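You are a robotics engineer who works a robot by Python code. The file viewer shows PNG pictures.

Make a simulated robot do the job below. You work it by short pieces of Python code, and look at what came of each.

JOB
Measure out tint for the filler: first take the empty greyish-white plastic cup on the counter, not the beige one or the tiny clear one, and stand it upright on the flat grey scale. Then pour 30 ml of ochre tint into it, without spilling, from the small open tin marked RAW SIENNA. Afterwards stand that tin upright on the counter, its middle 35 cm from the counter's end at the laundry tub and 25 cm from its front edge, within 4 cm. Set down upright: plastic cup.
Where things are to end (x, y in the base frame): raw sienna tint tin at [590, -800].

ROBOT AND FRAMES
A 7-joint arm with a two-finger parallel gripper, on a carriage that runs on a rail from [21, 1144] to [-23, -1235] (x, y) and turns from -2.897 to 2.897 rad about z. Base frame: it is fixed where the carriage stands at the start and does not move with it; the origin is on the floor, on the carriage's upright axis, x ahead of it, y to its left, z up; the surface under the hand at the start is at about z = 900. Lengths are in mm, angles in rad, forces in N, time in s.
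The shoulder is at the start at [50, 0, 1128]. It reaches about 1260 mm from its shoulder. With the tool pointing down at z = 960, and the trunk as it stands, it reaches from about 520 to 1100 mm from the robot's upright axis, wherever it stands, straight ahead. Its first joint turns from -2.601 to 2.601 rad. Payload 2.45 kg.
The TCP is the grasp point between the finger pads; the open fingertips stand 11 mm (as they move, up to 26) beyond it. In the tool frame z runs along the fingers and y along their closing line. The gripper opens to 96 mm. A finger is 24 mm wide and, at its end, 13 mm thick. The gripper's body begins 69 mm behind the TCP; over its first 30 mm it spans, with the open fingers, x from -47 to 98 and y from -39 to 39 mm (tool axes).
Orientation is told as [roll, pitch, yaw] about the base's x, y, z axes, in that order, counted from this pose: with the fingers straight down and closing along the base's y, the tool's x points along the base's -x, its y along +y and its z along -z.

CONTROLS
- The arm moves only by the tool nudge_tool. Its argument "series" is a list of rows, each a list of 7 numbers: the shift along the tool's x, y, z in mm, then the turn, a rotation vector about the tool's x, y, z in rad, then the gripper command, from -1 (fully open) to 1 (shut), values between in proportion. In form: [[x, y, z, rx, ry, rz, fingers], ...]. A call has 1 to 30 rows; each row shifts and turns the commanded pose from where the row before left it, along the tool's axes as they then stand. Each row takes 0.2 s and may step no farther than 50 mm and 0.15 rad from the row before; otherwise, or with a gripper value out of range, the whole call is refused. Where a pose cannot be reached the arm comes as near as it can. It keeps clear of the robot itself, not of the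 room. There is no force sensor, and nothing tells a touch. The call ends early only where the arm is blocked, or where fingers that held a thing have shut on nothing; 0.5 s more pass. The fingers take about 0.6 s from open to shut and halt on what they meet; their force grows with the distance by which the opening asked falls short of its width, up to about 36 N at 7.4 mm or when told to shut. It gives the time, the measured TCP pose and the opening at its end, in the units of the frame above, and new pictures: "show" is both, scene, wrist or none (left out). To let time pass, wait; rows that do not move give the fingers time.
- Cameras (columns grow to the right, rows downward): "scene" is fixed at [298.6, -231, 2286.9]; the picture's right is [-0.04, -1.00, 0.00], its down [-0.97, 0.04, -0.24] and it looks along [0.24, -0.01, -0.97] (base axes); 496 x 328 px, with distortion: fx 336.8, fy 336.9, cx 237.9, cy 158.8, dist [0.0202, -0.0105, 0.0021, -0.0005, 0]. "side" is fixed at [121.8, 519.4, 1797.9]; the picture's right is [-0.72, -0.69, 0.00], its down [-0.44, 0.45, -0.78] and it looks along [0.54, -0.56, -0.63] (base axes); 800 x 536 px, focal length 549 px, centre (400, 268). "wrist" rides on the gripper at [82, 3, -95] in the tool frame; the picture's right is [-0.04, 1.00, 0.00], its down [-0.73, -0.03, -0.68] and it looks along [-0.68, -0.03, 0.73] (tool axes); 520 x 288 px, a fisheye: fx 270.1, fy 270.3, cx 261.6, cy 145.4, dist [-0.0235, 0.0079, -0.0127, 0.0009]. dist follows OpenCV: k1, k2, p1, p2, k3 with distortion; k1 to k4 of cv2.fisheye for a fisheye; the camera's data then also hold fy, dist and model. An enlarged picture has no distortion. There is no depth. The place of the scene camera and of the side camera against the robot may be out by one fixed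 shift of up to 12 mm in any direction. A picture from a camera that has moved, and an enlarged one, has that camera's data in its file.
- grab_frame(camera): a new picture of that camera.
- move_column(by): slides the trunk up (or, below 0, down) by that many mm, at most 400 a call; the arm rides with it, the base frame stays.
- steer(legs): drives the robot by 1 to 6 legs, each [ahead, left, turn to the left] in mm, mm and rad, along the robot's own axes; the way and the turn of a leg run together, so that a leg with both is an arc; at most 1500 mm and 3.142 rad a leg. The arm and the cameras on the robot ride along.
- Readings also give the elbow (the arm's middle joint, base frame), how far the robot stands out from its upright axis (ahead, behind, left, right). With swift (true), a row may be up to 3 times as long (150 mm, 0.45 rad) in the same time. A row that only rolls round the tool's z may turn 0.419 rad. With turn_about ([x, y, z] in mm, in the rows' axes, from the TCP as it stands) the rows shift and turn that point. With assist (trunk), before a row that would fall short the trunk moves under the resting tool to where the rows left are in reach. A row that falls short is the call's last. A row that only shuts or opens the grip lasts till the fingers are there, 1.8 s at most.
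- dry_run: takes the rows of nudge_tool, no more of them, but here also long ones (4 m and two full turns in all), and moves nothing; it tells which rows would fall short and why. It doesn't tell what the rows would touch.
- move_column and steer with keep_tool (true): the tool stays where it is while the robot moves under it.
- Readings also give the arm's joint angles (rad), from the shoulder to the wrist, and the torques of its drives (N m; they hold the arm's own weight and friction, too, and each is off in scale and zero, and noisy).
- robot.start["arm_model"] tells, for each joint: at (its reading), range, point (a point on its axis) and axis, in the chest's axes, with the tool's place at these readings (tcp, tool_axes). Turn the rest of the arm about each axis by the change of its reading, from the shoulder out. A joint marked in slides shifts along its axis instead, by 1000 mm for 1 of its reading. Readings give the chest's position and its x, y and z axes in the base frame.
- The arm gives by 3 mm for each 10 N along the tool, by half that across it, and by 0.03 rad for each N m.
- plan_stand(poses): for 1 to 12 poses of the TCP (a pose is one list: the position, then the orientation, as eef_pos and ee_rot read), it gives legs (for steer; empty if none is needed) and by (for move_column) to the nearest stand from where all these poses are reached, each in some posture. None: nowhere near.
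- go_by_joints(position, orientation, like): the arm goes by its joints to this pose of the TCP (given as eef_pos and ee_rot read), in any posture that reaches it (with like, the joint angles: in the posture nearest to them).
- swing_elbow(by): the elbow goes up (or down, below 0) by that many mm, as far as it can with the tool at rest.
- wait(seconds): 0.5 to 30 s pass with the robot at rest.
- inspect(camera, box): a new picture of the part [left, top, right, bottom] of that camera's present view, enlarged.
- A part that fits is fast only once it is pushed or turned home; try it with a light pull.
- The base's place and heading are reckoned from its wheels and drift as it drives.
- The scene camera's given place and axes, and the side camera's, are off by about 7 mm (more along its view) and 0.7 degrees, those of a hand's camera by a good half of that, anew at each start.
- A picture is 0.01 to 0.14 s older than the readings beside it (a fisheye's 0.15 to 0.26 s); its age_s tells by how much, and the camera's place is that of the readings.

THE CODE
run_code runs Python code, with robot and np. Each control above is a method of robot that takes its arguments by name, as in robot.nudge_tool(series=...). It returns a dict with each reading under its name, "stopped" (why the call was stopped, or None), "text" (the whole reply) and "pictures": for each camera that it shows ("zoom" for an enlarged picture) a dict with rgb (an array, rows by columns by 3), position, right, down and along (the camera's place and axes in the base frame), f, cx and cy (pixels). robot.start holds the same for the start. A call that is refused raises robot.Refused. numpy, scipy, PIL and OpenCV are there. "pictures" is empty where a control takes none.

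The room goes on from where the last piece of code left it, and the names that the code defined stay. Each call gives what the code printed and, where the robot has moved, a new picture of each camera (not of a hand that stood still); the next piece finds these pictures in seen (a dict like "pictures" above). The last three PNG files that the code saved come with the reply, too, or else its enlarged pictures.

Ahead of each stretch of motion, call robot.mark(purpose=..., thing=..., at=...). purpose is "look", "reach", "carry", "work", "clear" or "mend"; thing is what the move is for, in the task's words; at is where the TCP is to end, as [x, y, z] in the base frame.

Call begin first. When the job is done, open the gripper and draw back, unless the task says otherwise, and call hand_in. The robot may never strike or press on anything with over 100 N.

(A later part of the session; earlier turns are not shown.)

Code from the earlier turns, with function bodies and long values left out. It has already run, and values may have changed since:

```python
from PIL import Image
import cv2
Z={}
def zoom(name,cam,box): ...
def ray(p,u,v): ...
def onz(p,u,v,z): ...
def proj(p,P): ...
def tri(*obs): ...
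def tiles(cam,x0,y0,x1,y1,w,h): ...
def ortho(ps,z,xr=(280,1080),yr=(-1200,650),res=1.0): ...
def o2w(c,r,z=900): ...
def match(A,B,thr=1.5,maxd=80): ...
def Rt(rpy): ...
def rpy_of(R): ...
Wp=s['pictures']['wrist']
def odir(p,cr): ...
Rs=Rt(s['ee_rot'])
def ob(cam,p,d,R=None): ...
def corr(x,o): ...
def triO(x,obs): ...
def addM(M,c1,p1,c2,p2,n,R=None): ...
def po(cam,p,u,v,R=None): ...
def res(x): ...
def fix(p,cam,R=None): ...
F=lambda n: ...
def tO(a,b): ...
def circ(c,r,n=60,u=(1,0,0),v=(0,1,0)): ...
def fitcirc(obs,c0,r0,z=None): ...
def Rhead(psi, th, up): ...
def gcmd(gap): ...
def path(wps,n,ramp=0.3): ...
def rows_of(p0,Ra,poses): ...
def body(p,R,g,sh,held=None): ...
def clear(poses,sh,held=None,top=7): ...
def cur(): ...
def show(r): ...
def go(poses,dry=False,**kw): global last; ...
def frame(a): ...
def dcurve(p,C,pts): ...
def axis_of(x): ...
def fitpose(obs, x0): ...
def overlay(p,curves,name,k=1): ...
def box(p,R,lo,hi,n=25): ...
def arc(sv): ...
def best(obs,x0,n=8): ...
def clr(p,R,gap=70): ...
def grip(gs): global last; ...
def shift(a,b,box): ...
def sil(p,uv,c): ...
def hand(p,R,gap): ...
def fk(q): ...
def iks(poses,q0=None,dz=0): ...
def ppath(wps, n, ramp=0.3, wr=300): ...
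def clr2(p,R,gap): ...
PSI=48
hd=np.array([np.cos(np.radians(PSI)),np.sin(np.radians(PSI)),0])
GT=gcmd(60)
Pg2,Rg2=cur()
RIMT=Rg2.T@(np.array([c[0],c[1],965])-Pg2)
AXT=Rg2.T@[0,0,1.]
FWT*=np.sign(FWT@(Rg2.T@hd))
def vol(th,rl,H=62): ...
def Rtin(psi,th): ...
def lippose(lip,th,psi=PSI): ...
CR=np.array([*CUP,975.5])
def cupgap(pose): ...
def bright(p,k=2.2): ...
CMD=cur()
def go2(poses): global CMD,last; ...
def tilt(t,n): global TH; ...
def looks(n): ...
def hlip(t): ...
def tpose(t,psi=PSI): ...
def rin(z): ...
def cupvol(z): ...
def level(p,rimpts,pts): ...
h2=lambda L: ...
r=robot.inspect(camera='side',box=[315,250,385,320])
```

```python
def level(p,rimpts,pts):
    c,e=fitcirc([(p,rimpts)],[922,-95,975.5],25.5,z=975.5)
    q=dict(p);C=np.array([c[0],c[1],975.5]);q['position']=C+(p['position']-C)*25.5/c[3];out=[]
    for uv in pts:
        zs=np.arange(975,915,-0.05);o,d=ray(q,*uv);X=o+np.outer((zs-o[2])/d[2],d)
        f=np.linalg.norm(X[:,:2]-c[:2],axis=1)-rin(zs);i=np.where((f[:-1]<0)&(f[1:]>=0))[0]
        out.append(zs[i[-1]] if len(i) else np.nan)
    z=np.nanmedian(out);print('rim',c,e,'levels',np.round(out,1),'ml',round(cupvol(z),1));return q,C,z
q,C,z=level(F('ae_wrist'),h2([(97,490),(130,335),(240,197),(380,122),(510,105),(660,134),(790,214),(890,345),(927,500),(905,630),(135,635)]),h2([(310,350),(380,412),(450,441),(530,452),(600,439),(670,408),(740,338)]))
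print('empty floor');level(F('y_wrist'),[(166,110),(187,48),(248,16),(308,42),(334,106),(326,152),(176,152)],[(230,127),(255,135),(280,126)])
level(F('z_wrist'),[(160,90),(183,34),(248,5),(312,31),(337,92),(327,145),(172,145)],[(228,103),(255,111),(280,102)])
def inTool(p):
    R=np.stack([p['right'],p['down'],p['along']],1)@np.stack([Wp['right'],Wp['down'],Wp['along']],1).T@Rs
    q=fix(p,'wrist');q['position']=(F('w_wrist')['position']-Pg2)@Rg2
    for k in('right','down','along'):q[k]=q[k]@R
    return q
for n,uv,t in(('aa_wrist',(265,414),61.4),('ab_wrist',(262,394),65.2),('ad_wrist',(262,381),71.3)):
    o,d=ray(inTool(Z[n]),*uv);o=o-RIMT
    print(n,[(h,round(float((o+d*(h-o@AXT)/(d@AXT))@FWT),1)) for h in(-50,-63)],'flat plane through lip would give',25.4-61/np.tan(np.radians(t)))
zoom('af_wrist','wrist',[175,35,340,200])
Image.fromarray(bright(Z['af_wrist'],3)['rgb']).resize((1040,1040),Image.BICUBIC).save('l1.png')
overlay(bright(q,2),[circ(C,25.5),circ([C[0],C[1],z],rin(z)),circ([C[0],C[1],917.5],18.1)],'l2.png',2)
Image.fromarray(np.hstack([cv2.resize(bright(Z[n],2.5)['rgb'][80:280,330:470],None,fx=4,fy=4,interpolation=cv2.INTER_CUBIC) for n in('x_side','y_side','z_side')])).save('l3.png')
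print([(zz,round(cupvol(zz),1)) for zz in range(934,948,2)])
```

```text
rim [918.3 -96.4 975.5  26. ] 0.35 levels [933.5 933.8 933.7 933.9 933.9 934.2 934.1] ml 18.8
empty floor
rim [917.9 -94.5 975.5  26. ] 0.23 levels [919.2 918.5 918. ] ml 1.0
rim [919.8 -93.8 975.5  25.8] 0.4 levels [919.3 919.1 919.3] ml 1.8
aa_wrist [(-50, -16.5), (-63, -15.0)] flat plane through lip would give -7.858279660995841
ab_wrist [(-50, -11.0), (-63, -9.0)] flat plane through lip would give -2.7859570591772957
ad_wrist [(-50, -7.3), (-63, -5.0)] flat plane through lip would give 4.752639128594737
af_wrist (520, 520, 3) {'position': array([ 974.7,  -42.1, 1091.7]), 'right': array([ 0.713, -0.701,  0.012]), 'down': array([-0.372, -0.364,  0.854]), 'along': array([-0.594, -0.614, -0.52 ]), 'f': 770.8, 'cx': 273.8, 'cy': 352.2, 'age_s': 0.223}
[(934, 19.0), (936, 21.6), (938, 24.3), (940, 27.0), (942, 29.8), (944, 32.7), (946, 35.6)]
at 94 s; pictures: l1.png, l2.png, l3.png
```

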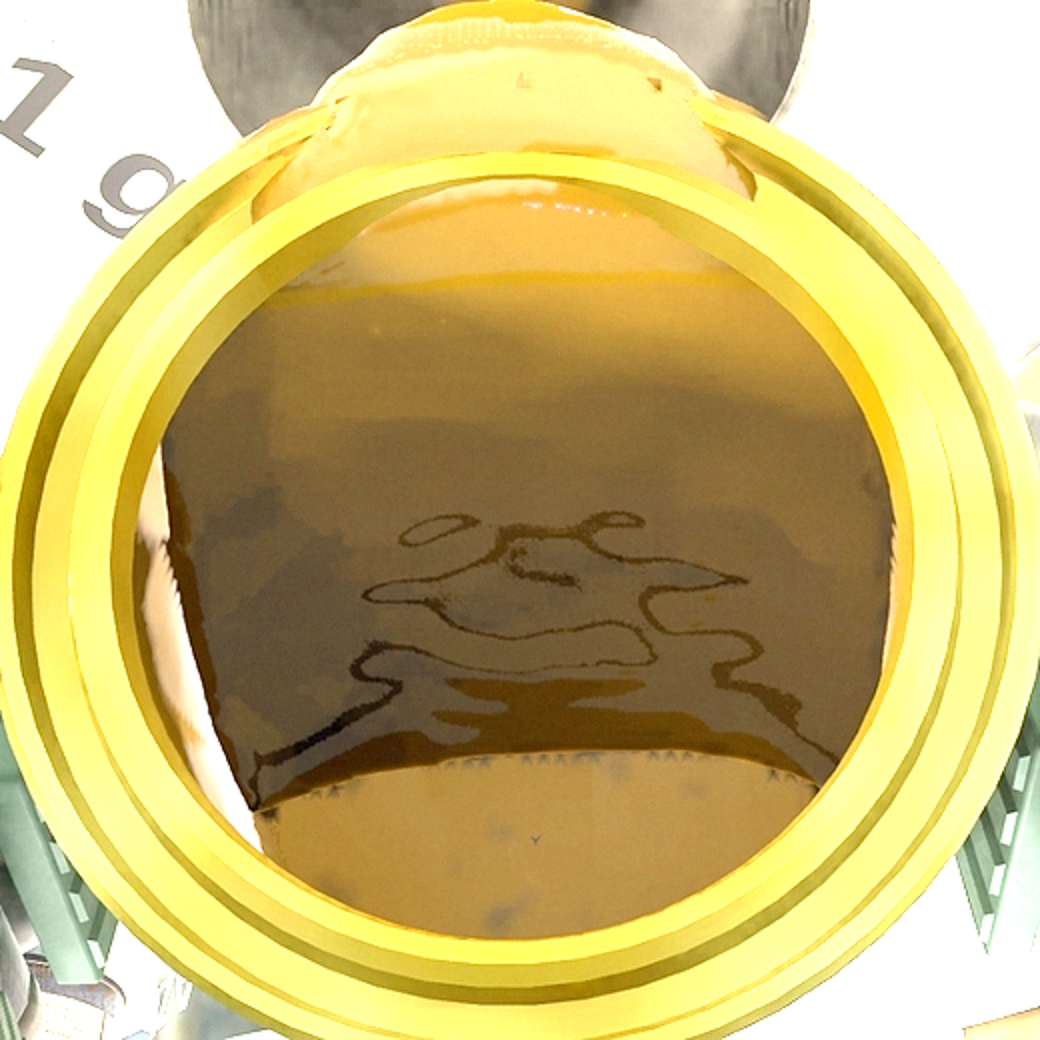

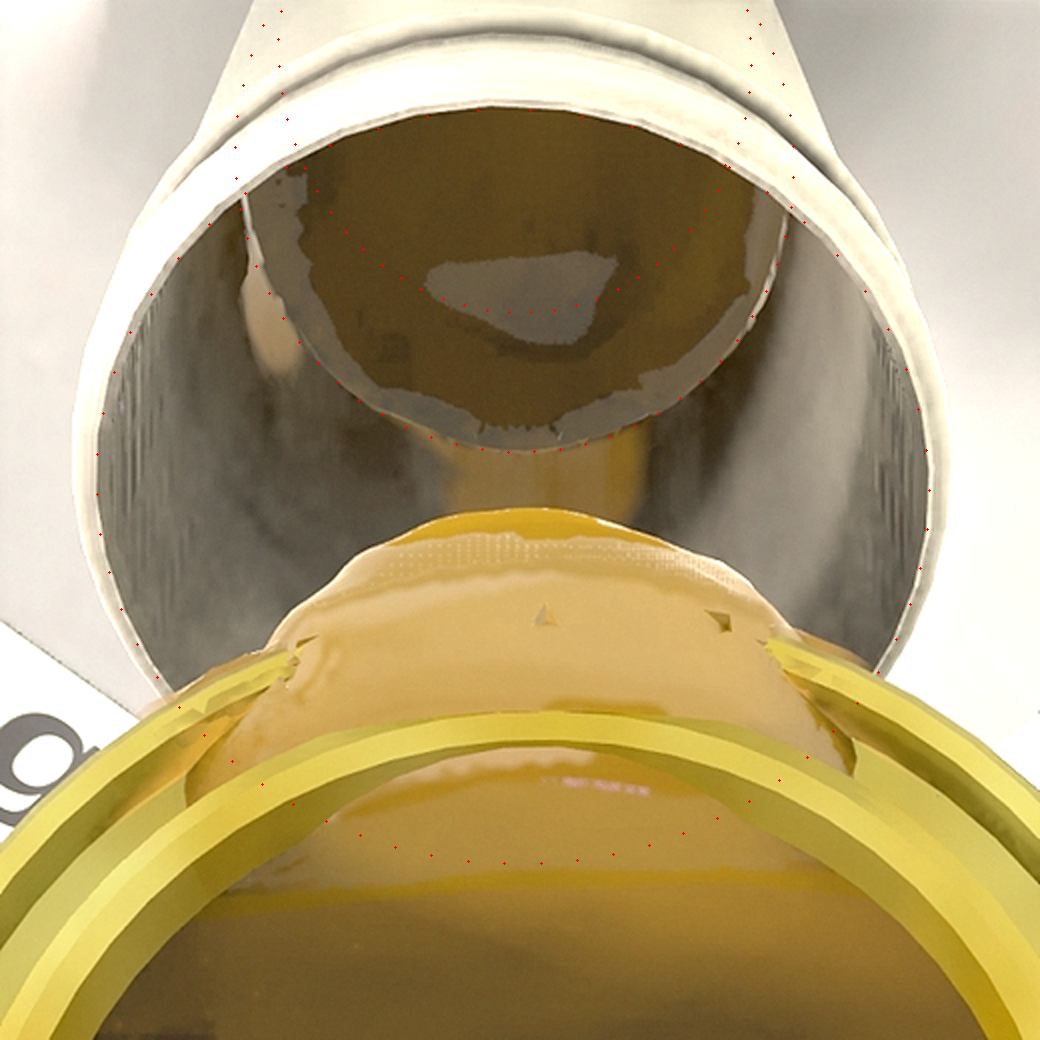

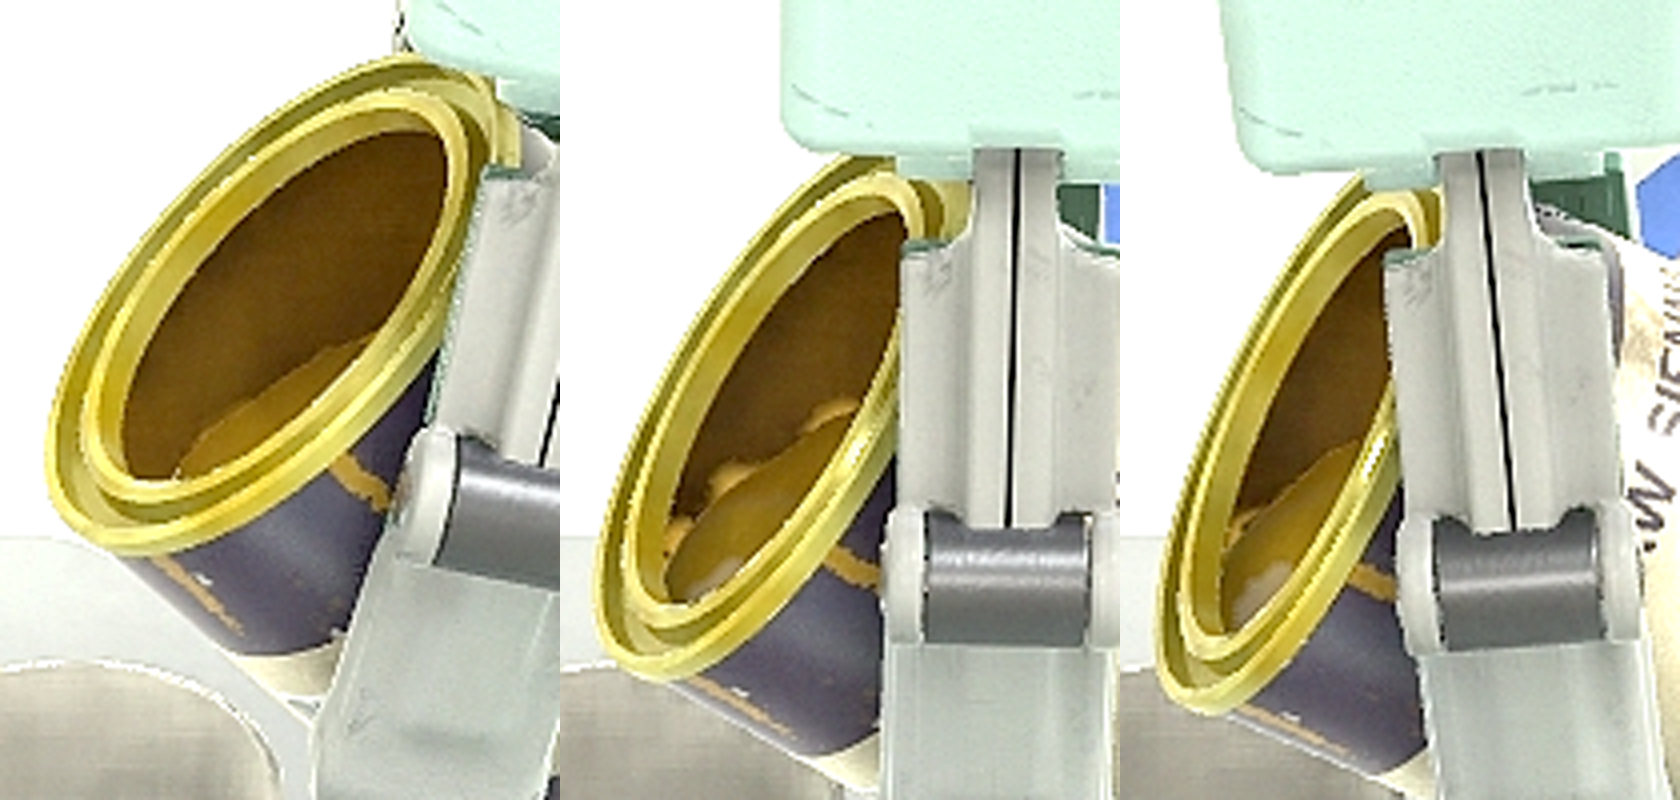

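```python
def tinview(n):
    q=inTool(Z[n]);out=dict(q);out.update(f=1400.,cx=450.,cy=560.)
    M=np.array([[1400/q['f'],0,450-(q['cx']-.5)*1400/q['f']],[0,1400/q['f'],560-(q['cy']-.5)*1400/q['f']]])
    out['rgb']=cv2.warpAffine(bright(q,2.6)['rgb'],M,(840,860),flags=cv2.INTER_CUBIC);return out
LAT=np.cross(AXT,FWT)
MT=(np.array([533.3,-17.3,963])-Pg2)@Rg2
def wline(t,rl):
    a=np.linspace(0,2*np.pi,160);u=32.3*np.cos(a);v=32.3*np.sin(a);h=(u-rl)*np.tan(np.radians(t));m=(h>-62)&(h<0)
    P=MT+np.outer(u[m],FWT)+np.outer(v[m],LAT)+np.outer(h[m],AXT);uf=rl-62/np.tan(np.radians(t))
    if abs(uf)<32: w=np.sqrt(32.3**2-uf**2);P=np.vstack([P,MT+uf*FWT-62*AXT+np.outer(np.linspace(-w,w,30),LAT)])
    return P
from scipy.optimize import brentq
def rlof(t,V): return brentq(lambda r:vol(t,r)-V,-20,70)
ims=[]
for n,t,Vs in(('y_wrist',50.2,[96]),('z_wrist',57.3,[96]),('aa_wrist',61.4,[95]),('af_wrist',71.3,[75,68])):
    ims.append(overlay(tinview(n),[wline(t,rlof(t,V)) for V in Vs],None))
Image.fromarray(np.hstack(ims[:2])).save('l1.png');Image.fromarray(np.hstack(ims[2:])).save('l2.png')
Image.fromarray(np.hstack([cv2.resize(bright(Z[n],2.5)['rgb'][0:170,150:350],None,fx=4,fy=4,interpolation=cv2.INTER_CUBIC) for n in('ab_wrist','ad_wrist')])).save('l3.png')
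```

```text
at 94 s; pictures: l1.png, l2.png, l3.png
```

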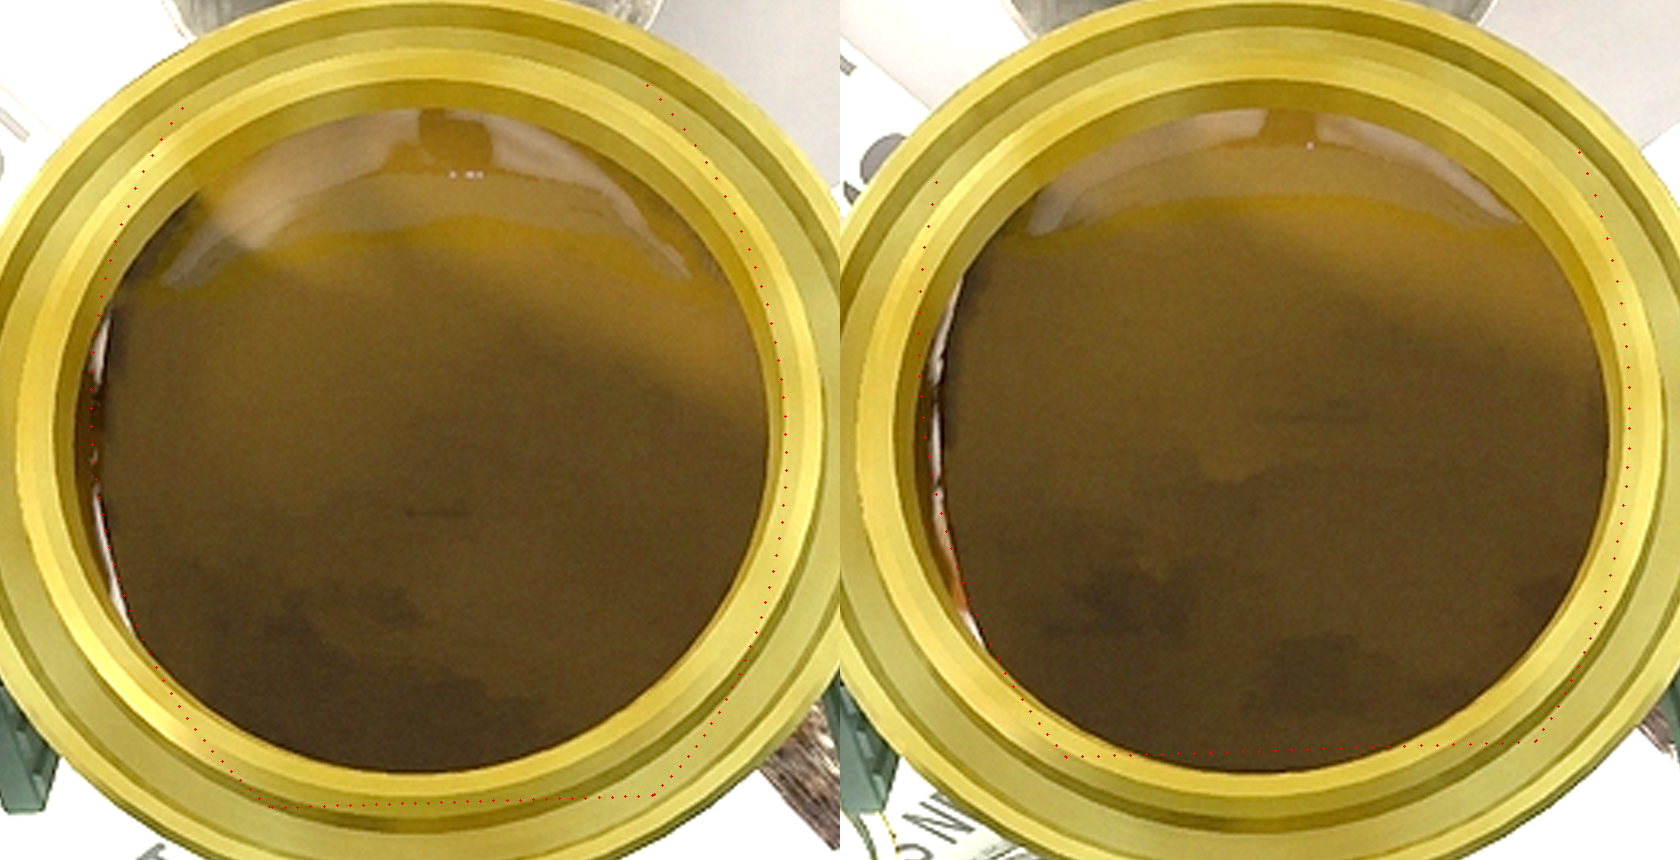

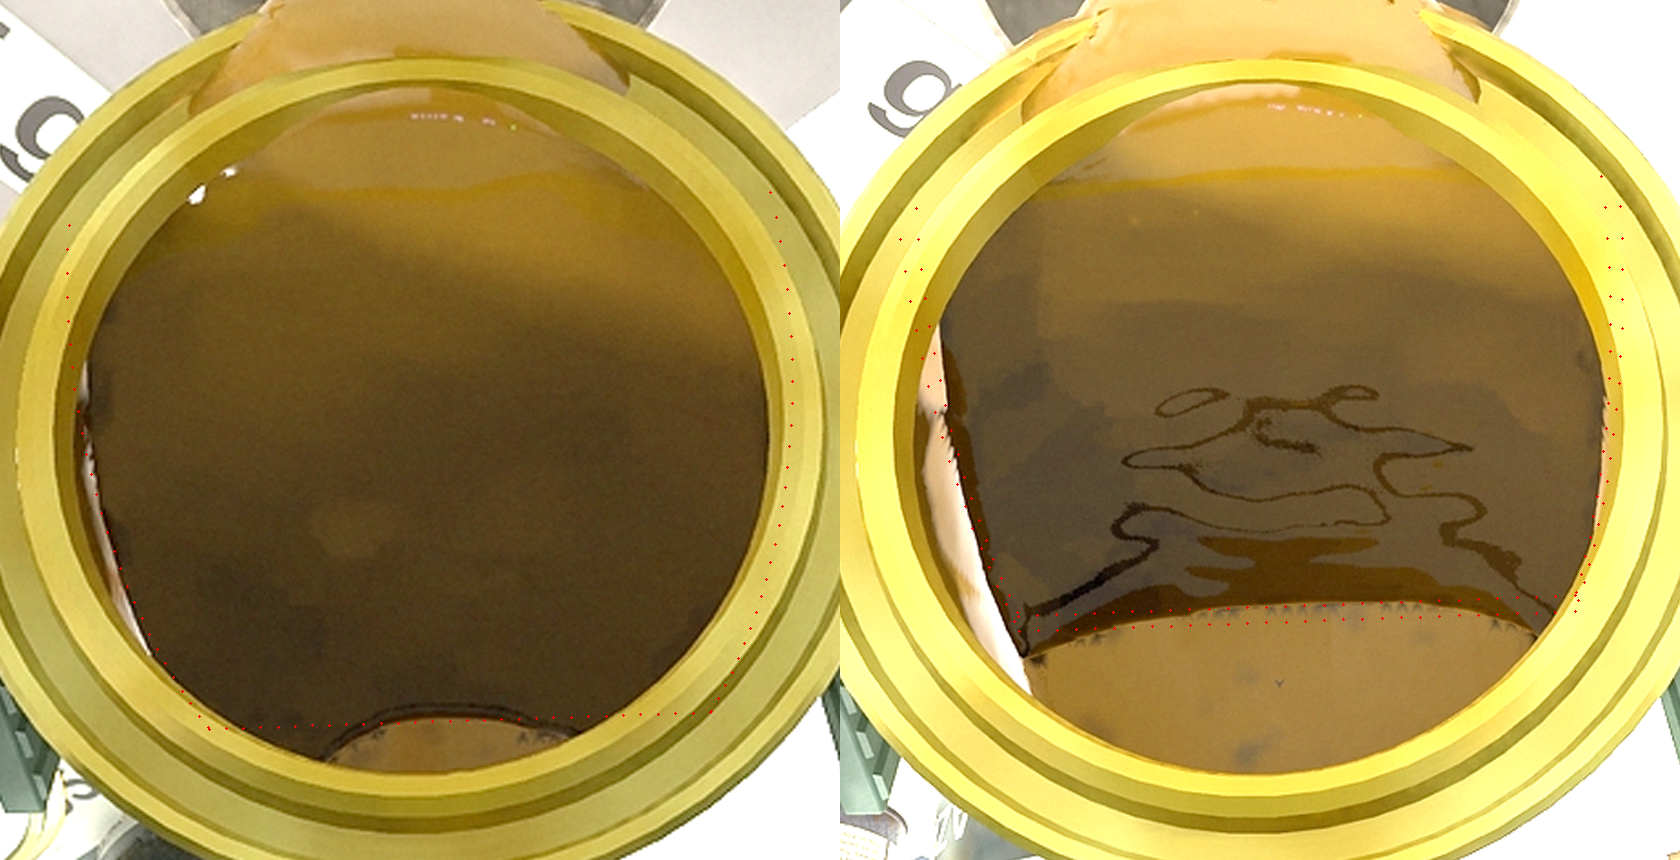

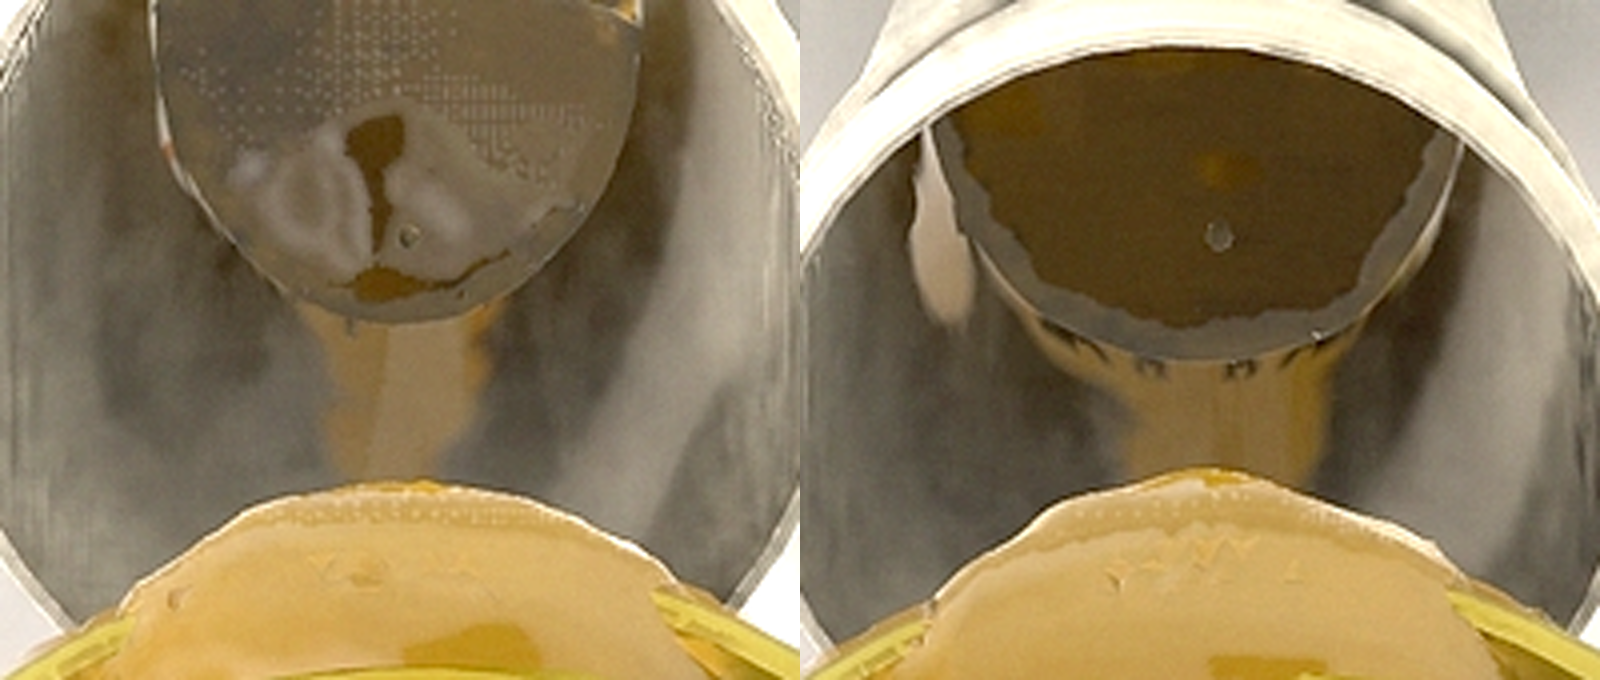

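```python
def tinvol(n,uv,t):
    o,d=ray(inTool(Z[n]),*uv);o=o-MT;u=float((o+d*(-62-o@AXT)/(d@AXT))@FWT);rl=u+62/np.tan(np.radians(t));print(n,'u',round(u,1),'r_eff',round(rl,1),'ml',round(vol(t,rl),1))
tinvol('aa_wrist',(265,416),61.4);tinvol('ab_wrist',(262,399),65.2);tinvol('ad_wrist',(262,382),71.3);tinvol('af_wrist',(275,375),71.3)
level(F('ab_wrist'),[(131,75),(143,22),(165,2),(330,2),(350,25),(362,75),(350,123),(143,125)],[(220,73),(248,81),(275,74)])
level(F('ad_wrist'),[(139,102),(152,58),(183,29),(248,11),(315,34),(345,66),(357,108),(350,145),(150,148)],[(217,83),(250,90),(285,82)])
ims=[overlay(tinview(n),[wline(t,rlof(t,V)) for V in Vs],None) for n,t,Vs in(('ab_wrist',65.2,[88]),('ad_wrist',71.3,[75,68]))]
Image.fromarray(np.hstack(ims)).save('l1.png')
```

```text
aa_wrist u -14.5 r_eff 19.3 ml 92.4
ab_wrist u -9.3 r_eff 19.3 ml 82.4
ad_wrist u -4.1 r_eff 16.9 ml 76.7
af_wrist u -1.4 r_eff 19.6 ml 66.2
rim [919.  -96.1 975.5  26.1] 0.86 levels [927. 927. 926.] ml 10.4
rim [918.4 -96.3 975.5  26.1] 0.34 levels [930.2 929.6 930.6] ml 14.2
at 94 s; pictures: l1.png
```

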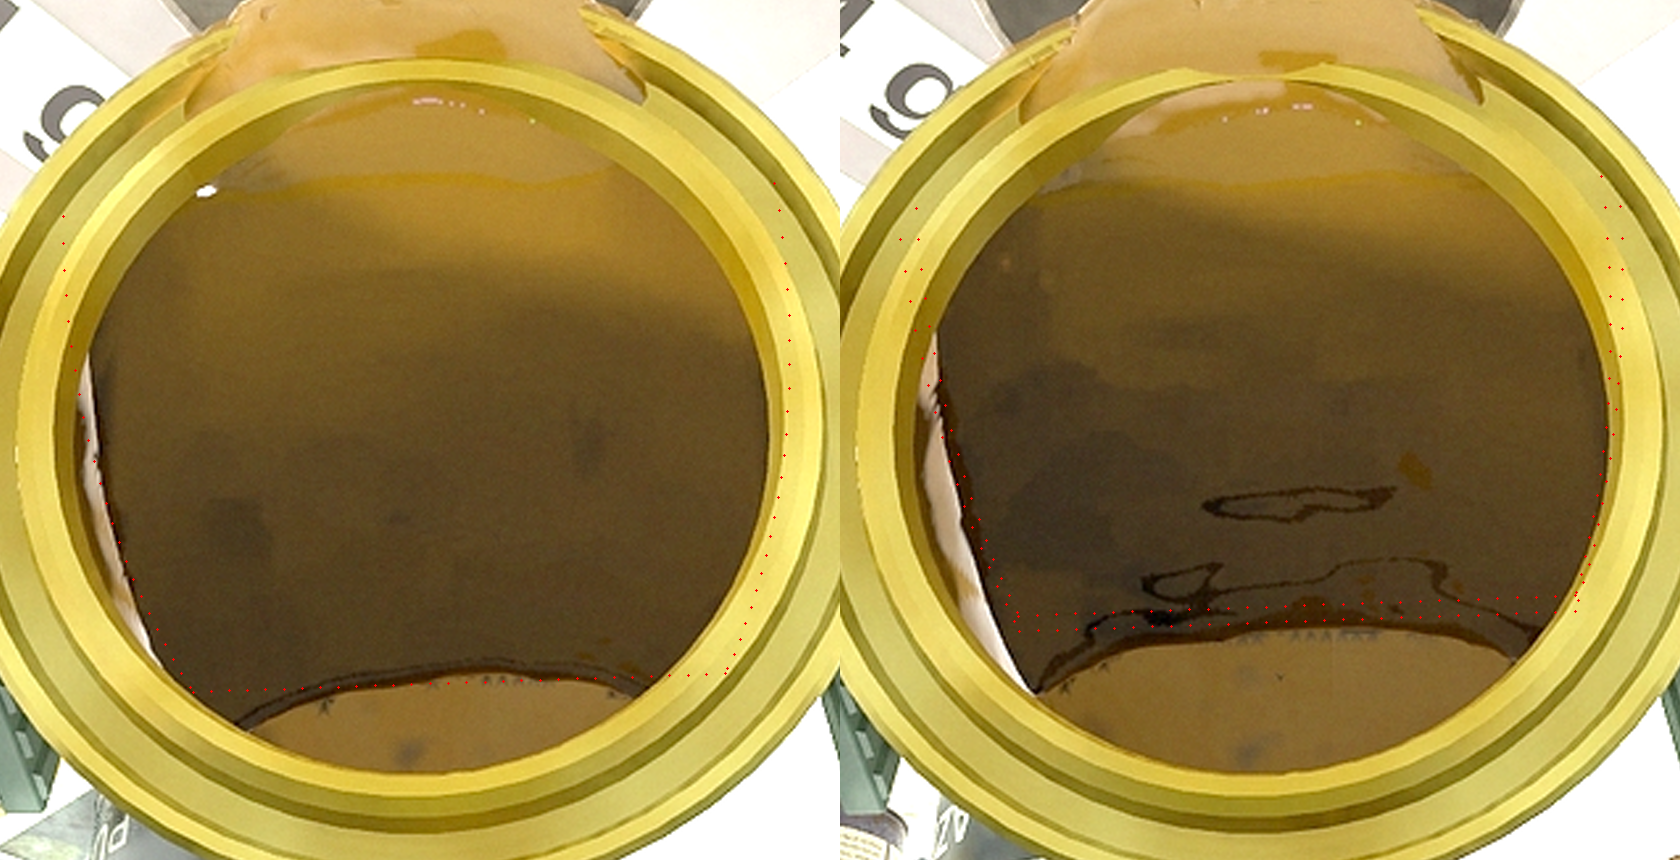

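```python
def looks(n):
    for nm,cam,b in((n+'_side','side',[315,250,385,320]),(n+'c_wrist','wrist',[195,0,315,70]),(n+'t_wrist','wrist',[175,35,340,200])):
        Z[nm]=robot.inspect(camera=cam,box=b)['pictures']['zoom']
    Image.fromarray(bright(Z[n+'_side'],1.3)['rgb']).save('l1.png');Image.fromarray(bright(Z[n+'c_wrist'],1.7)['rgb']).resize((1040,1040),Image.BICUBIC).save('l2.png');Image.fromarray(bright(Z[n+'t_wrist'],2)['rgb']).resize((1040,1040),Image.BICUBIC).save('l3.png')
last=robot.wait(seconds=1.5);show(last)
looks('ag')
```

```text
{'stopped': None, 'time': 95.1, 'eef_pos': [901.7, -117.9, 1022.4], 'ee_rot': [0.0, -0.28, -2.309], 'finger_gap': 67.0, 'joint angles': [-0.41, 1.676, 0.264, 0.264, -0.12, -1.929, 2.693], 'joint torques': [1.96, 34.69, 6.74, 3.65, -0.19, -0.31, 0.15], 'chest position': [-9.3, -468.0, 1127.3], 'robot x, y, heading': [-8.6, -469.0, -0.002]}
at 95 s; pictures: scene, wrist, side, l1.png, l2.png, l3.png
```

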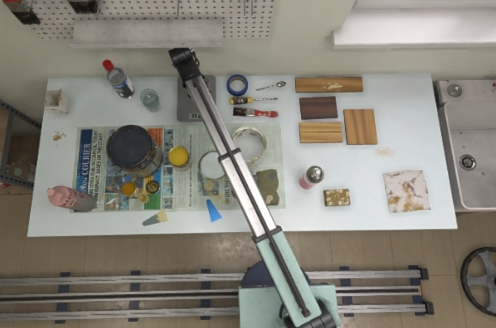

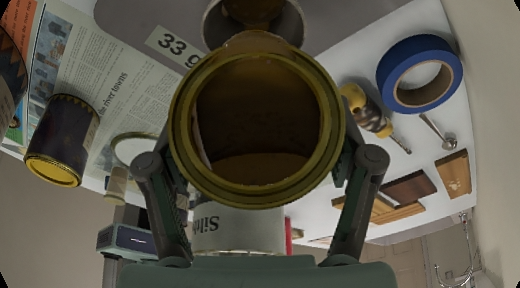

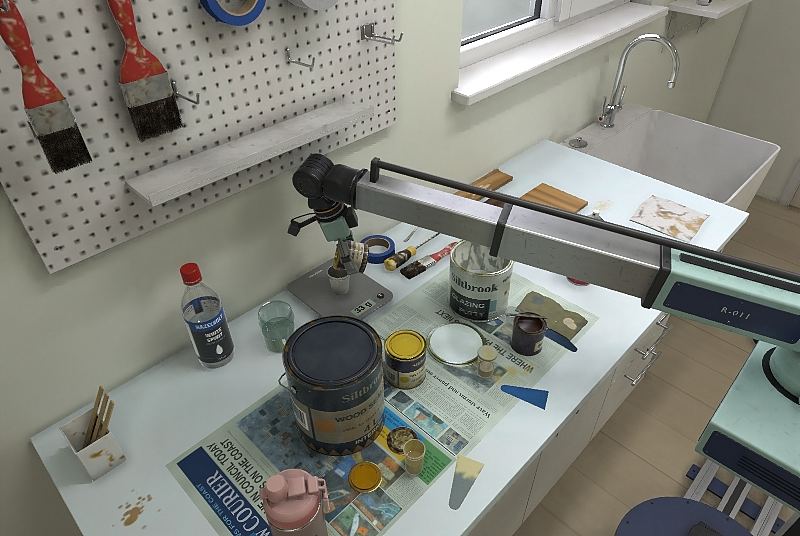

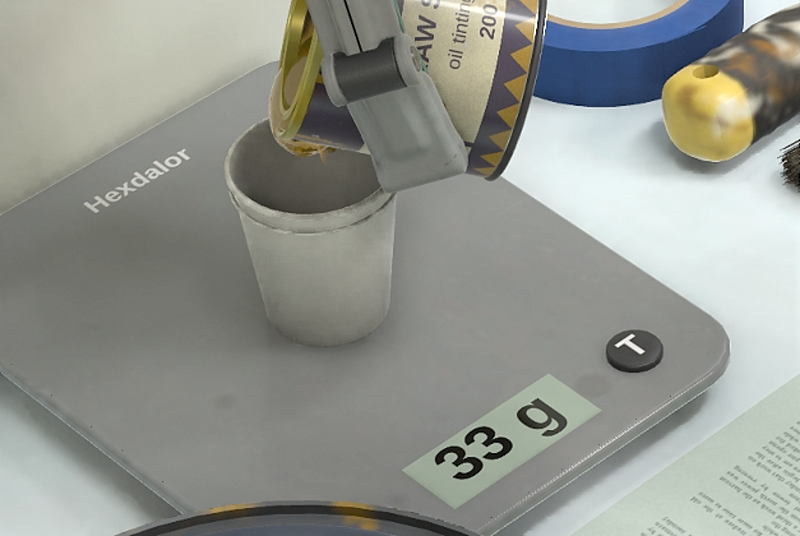

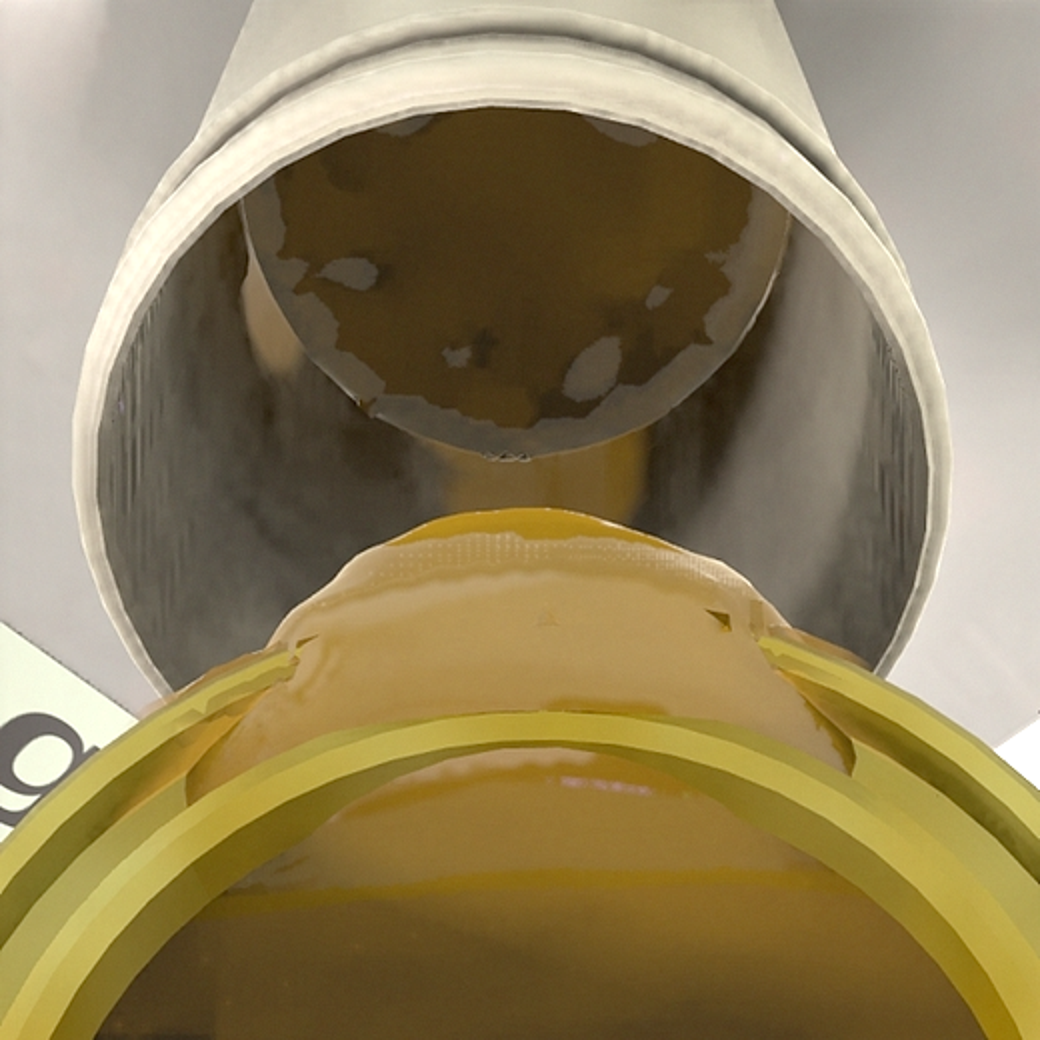

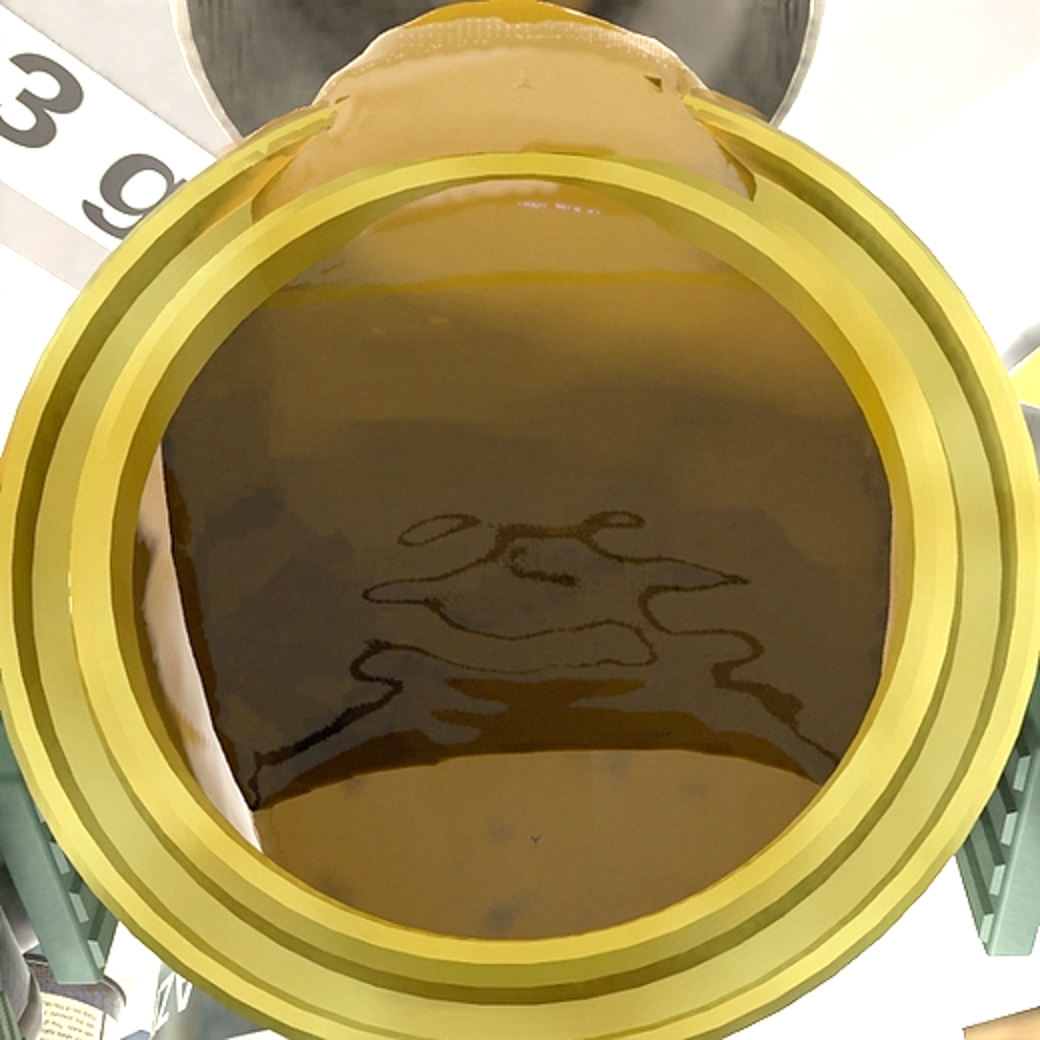

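```python
looks('ah')
RIMPX=h2([(97,490),(130,335),(240,197),(380,122),(510,105),(660,134),(790,214),(890,345),(927,500),(905,630),(135,635)])
level(F('agc_wrist'),RIMPX,h2([(305,352),(380,418),(450,448),(525,459),(600,445),(670,410),(740,341)]));
```

```text
rim [918.3 -96.3 975.5  26. ] 0.35 levels [934.2 934.4 934.5 934.7 934.5 934.4 934.4] ml 19.5
at 95 s; pictures: l1.png, l2.png, l3.png
```

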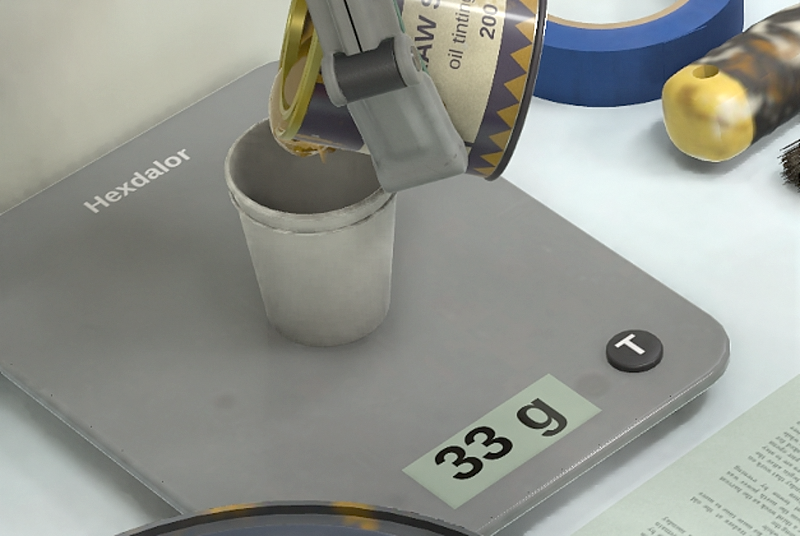

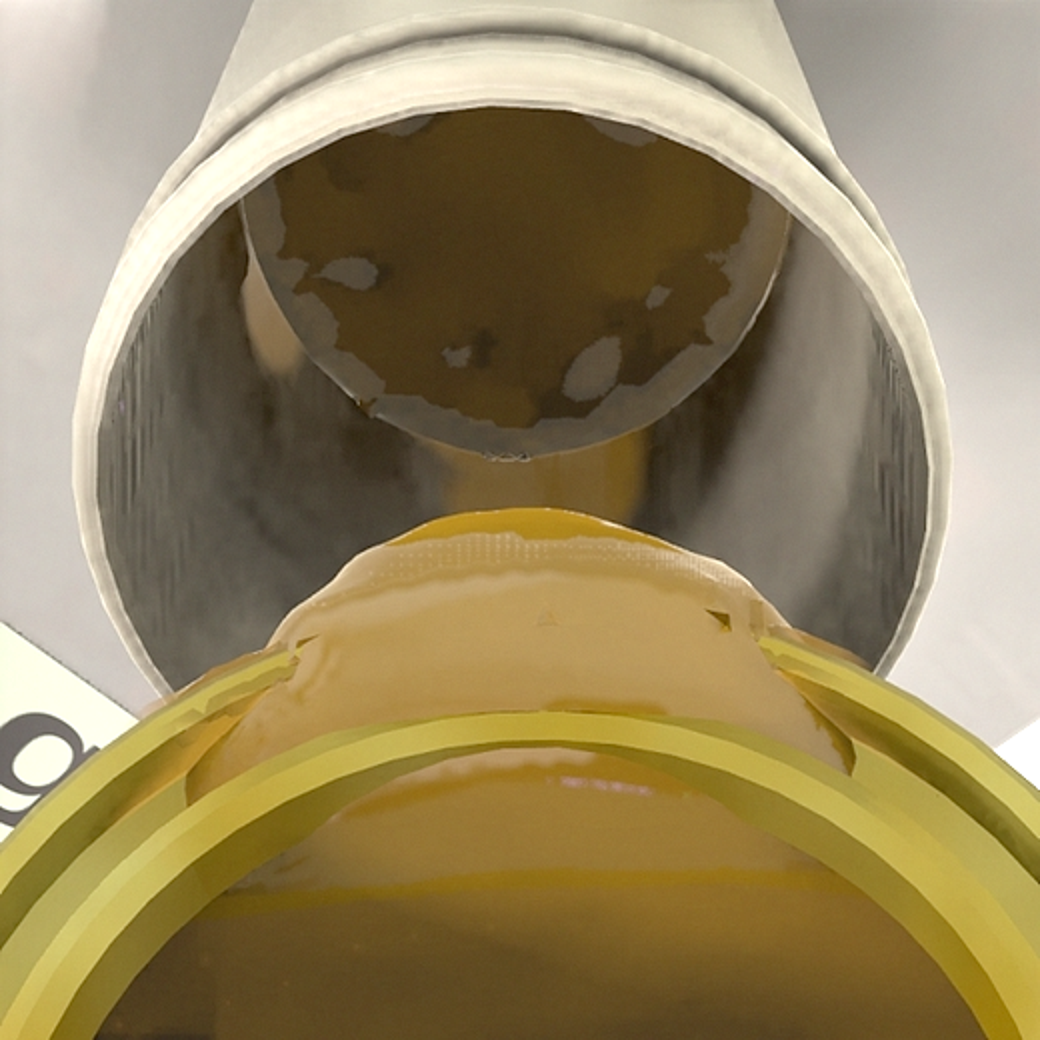

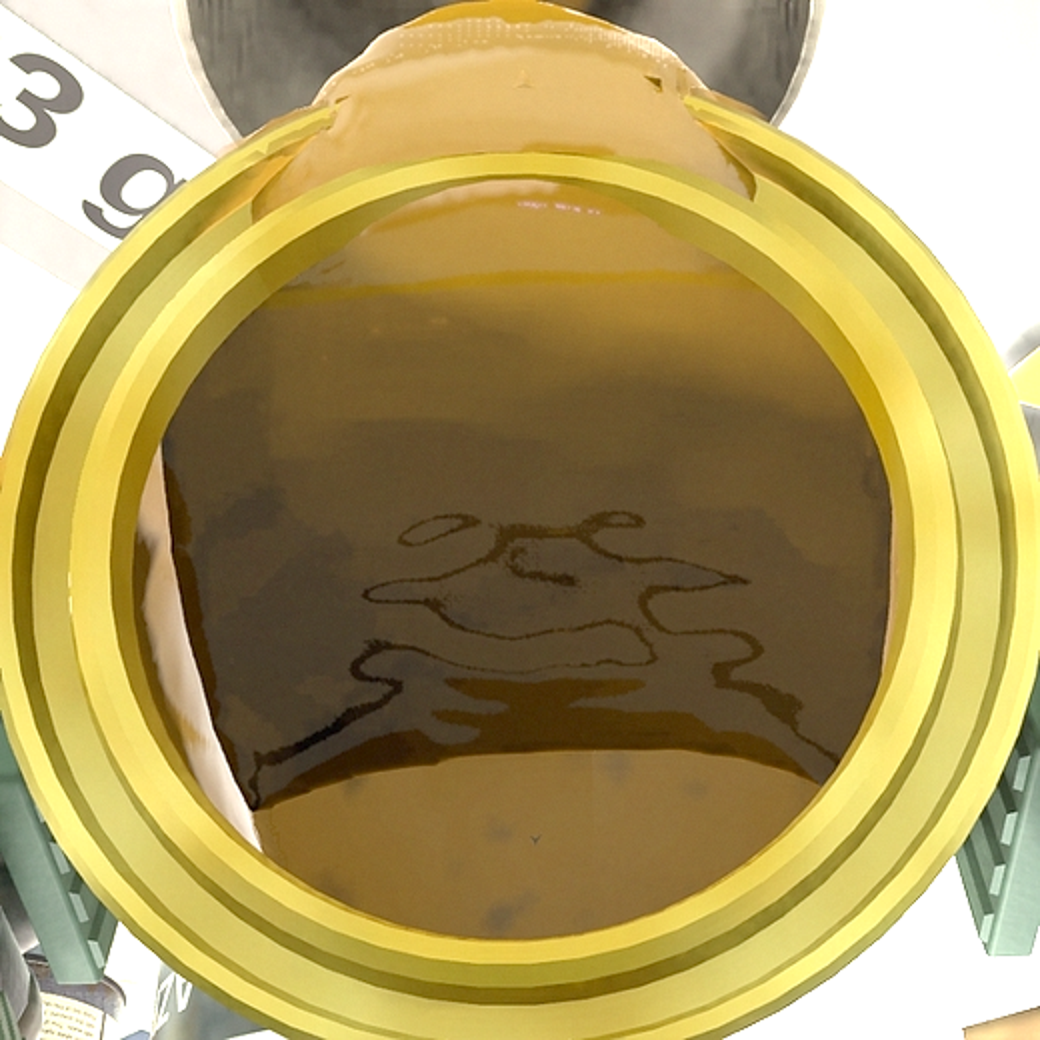

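```python
robot.mark(purpose='work',thing='raw sienna tint tin',at=tpose(72.1)[0].tolist())
tilt(72.1,2)
last=robot.wait(seconds=4);show(last)
looks('ai')
```

```text
{'stopped': None, 'time': 96.0, 'eef_pos': [903.4, -118.7, 1022.3], 'ee_rot': [-0.004, -0.295, -2.309], 'finger_gap': 67.0, 'joint angles': [-0.41, 1.674, 0.265, 0.265, -0.122, -1.944, 2.691], 'joint torques': [1.48, 33.36, 6.81, 3.75, -0.09, -0.37, 0.02], 'chest position': [-9.3, -468.0, 1127.3], 'robot x, y, heading': [-8.6, -469.0, -0.002]}
{'stopped': None, 'time': 100.0, 'eef_pos': [901.2, -118.2, 1023.9], 'ee_rot': [-0.004, -0.295, -2.309], 'finger_gap': 67.0, 'joint angles': [-0.41, 1.674, 0.265, 0.265, -0.122, -1.944, 2.691], 'joint torques': [2.05, 34.94, 5.93, 3.28, -0.18, -0.3, 0.09], 'chest position': [-9.3, -468.0, 1127.3], 'robot x, y, heading': [-8.6, -469.0, -0.002]}
at 100 s; pictures: scene, wrist, side, l1.png, l2.png, l3.png
```

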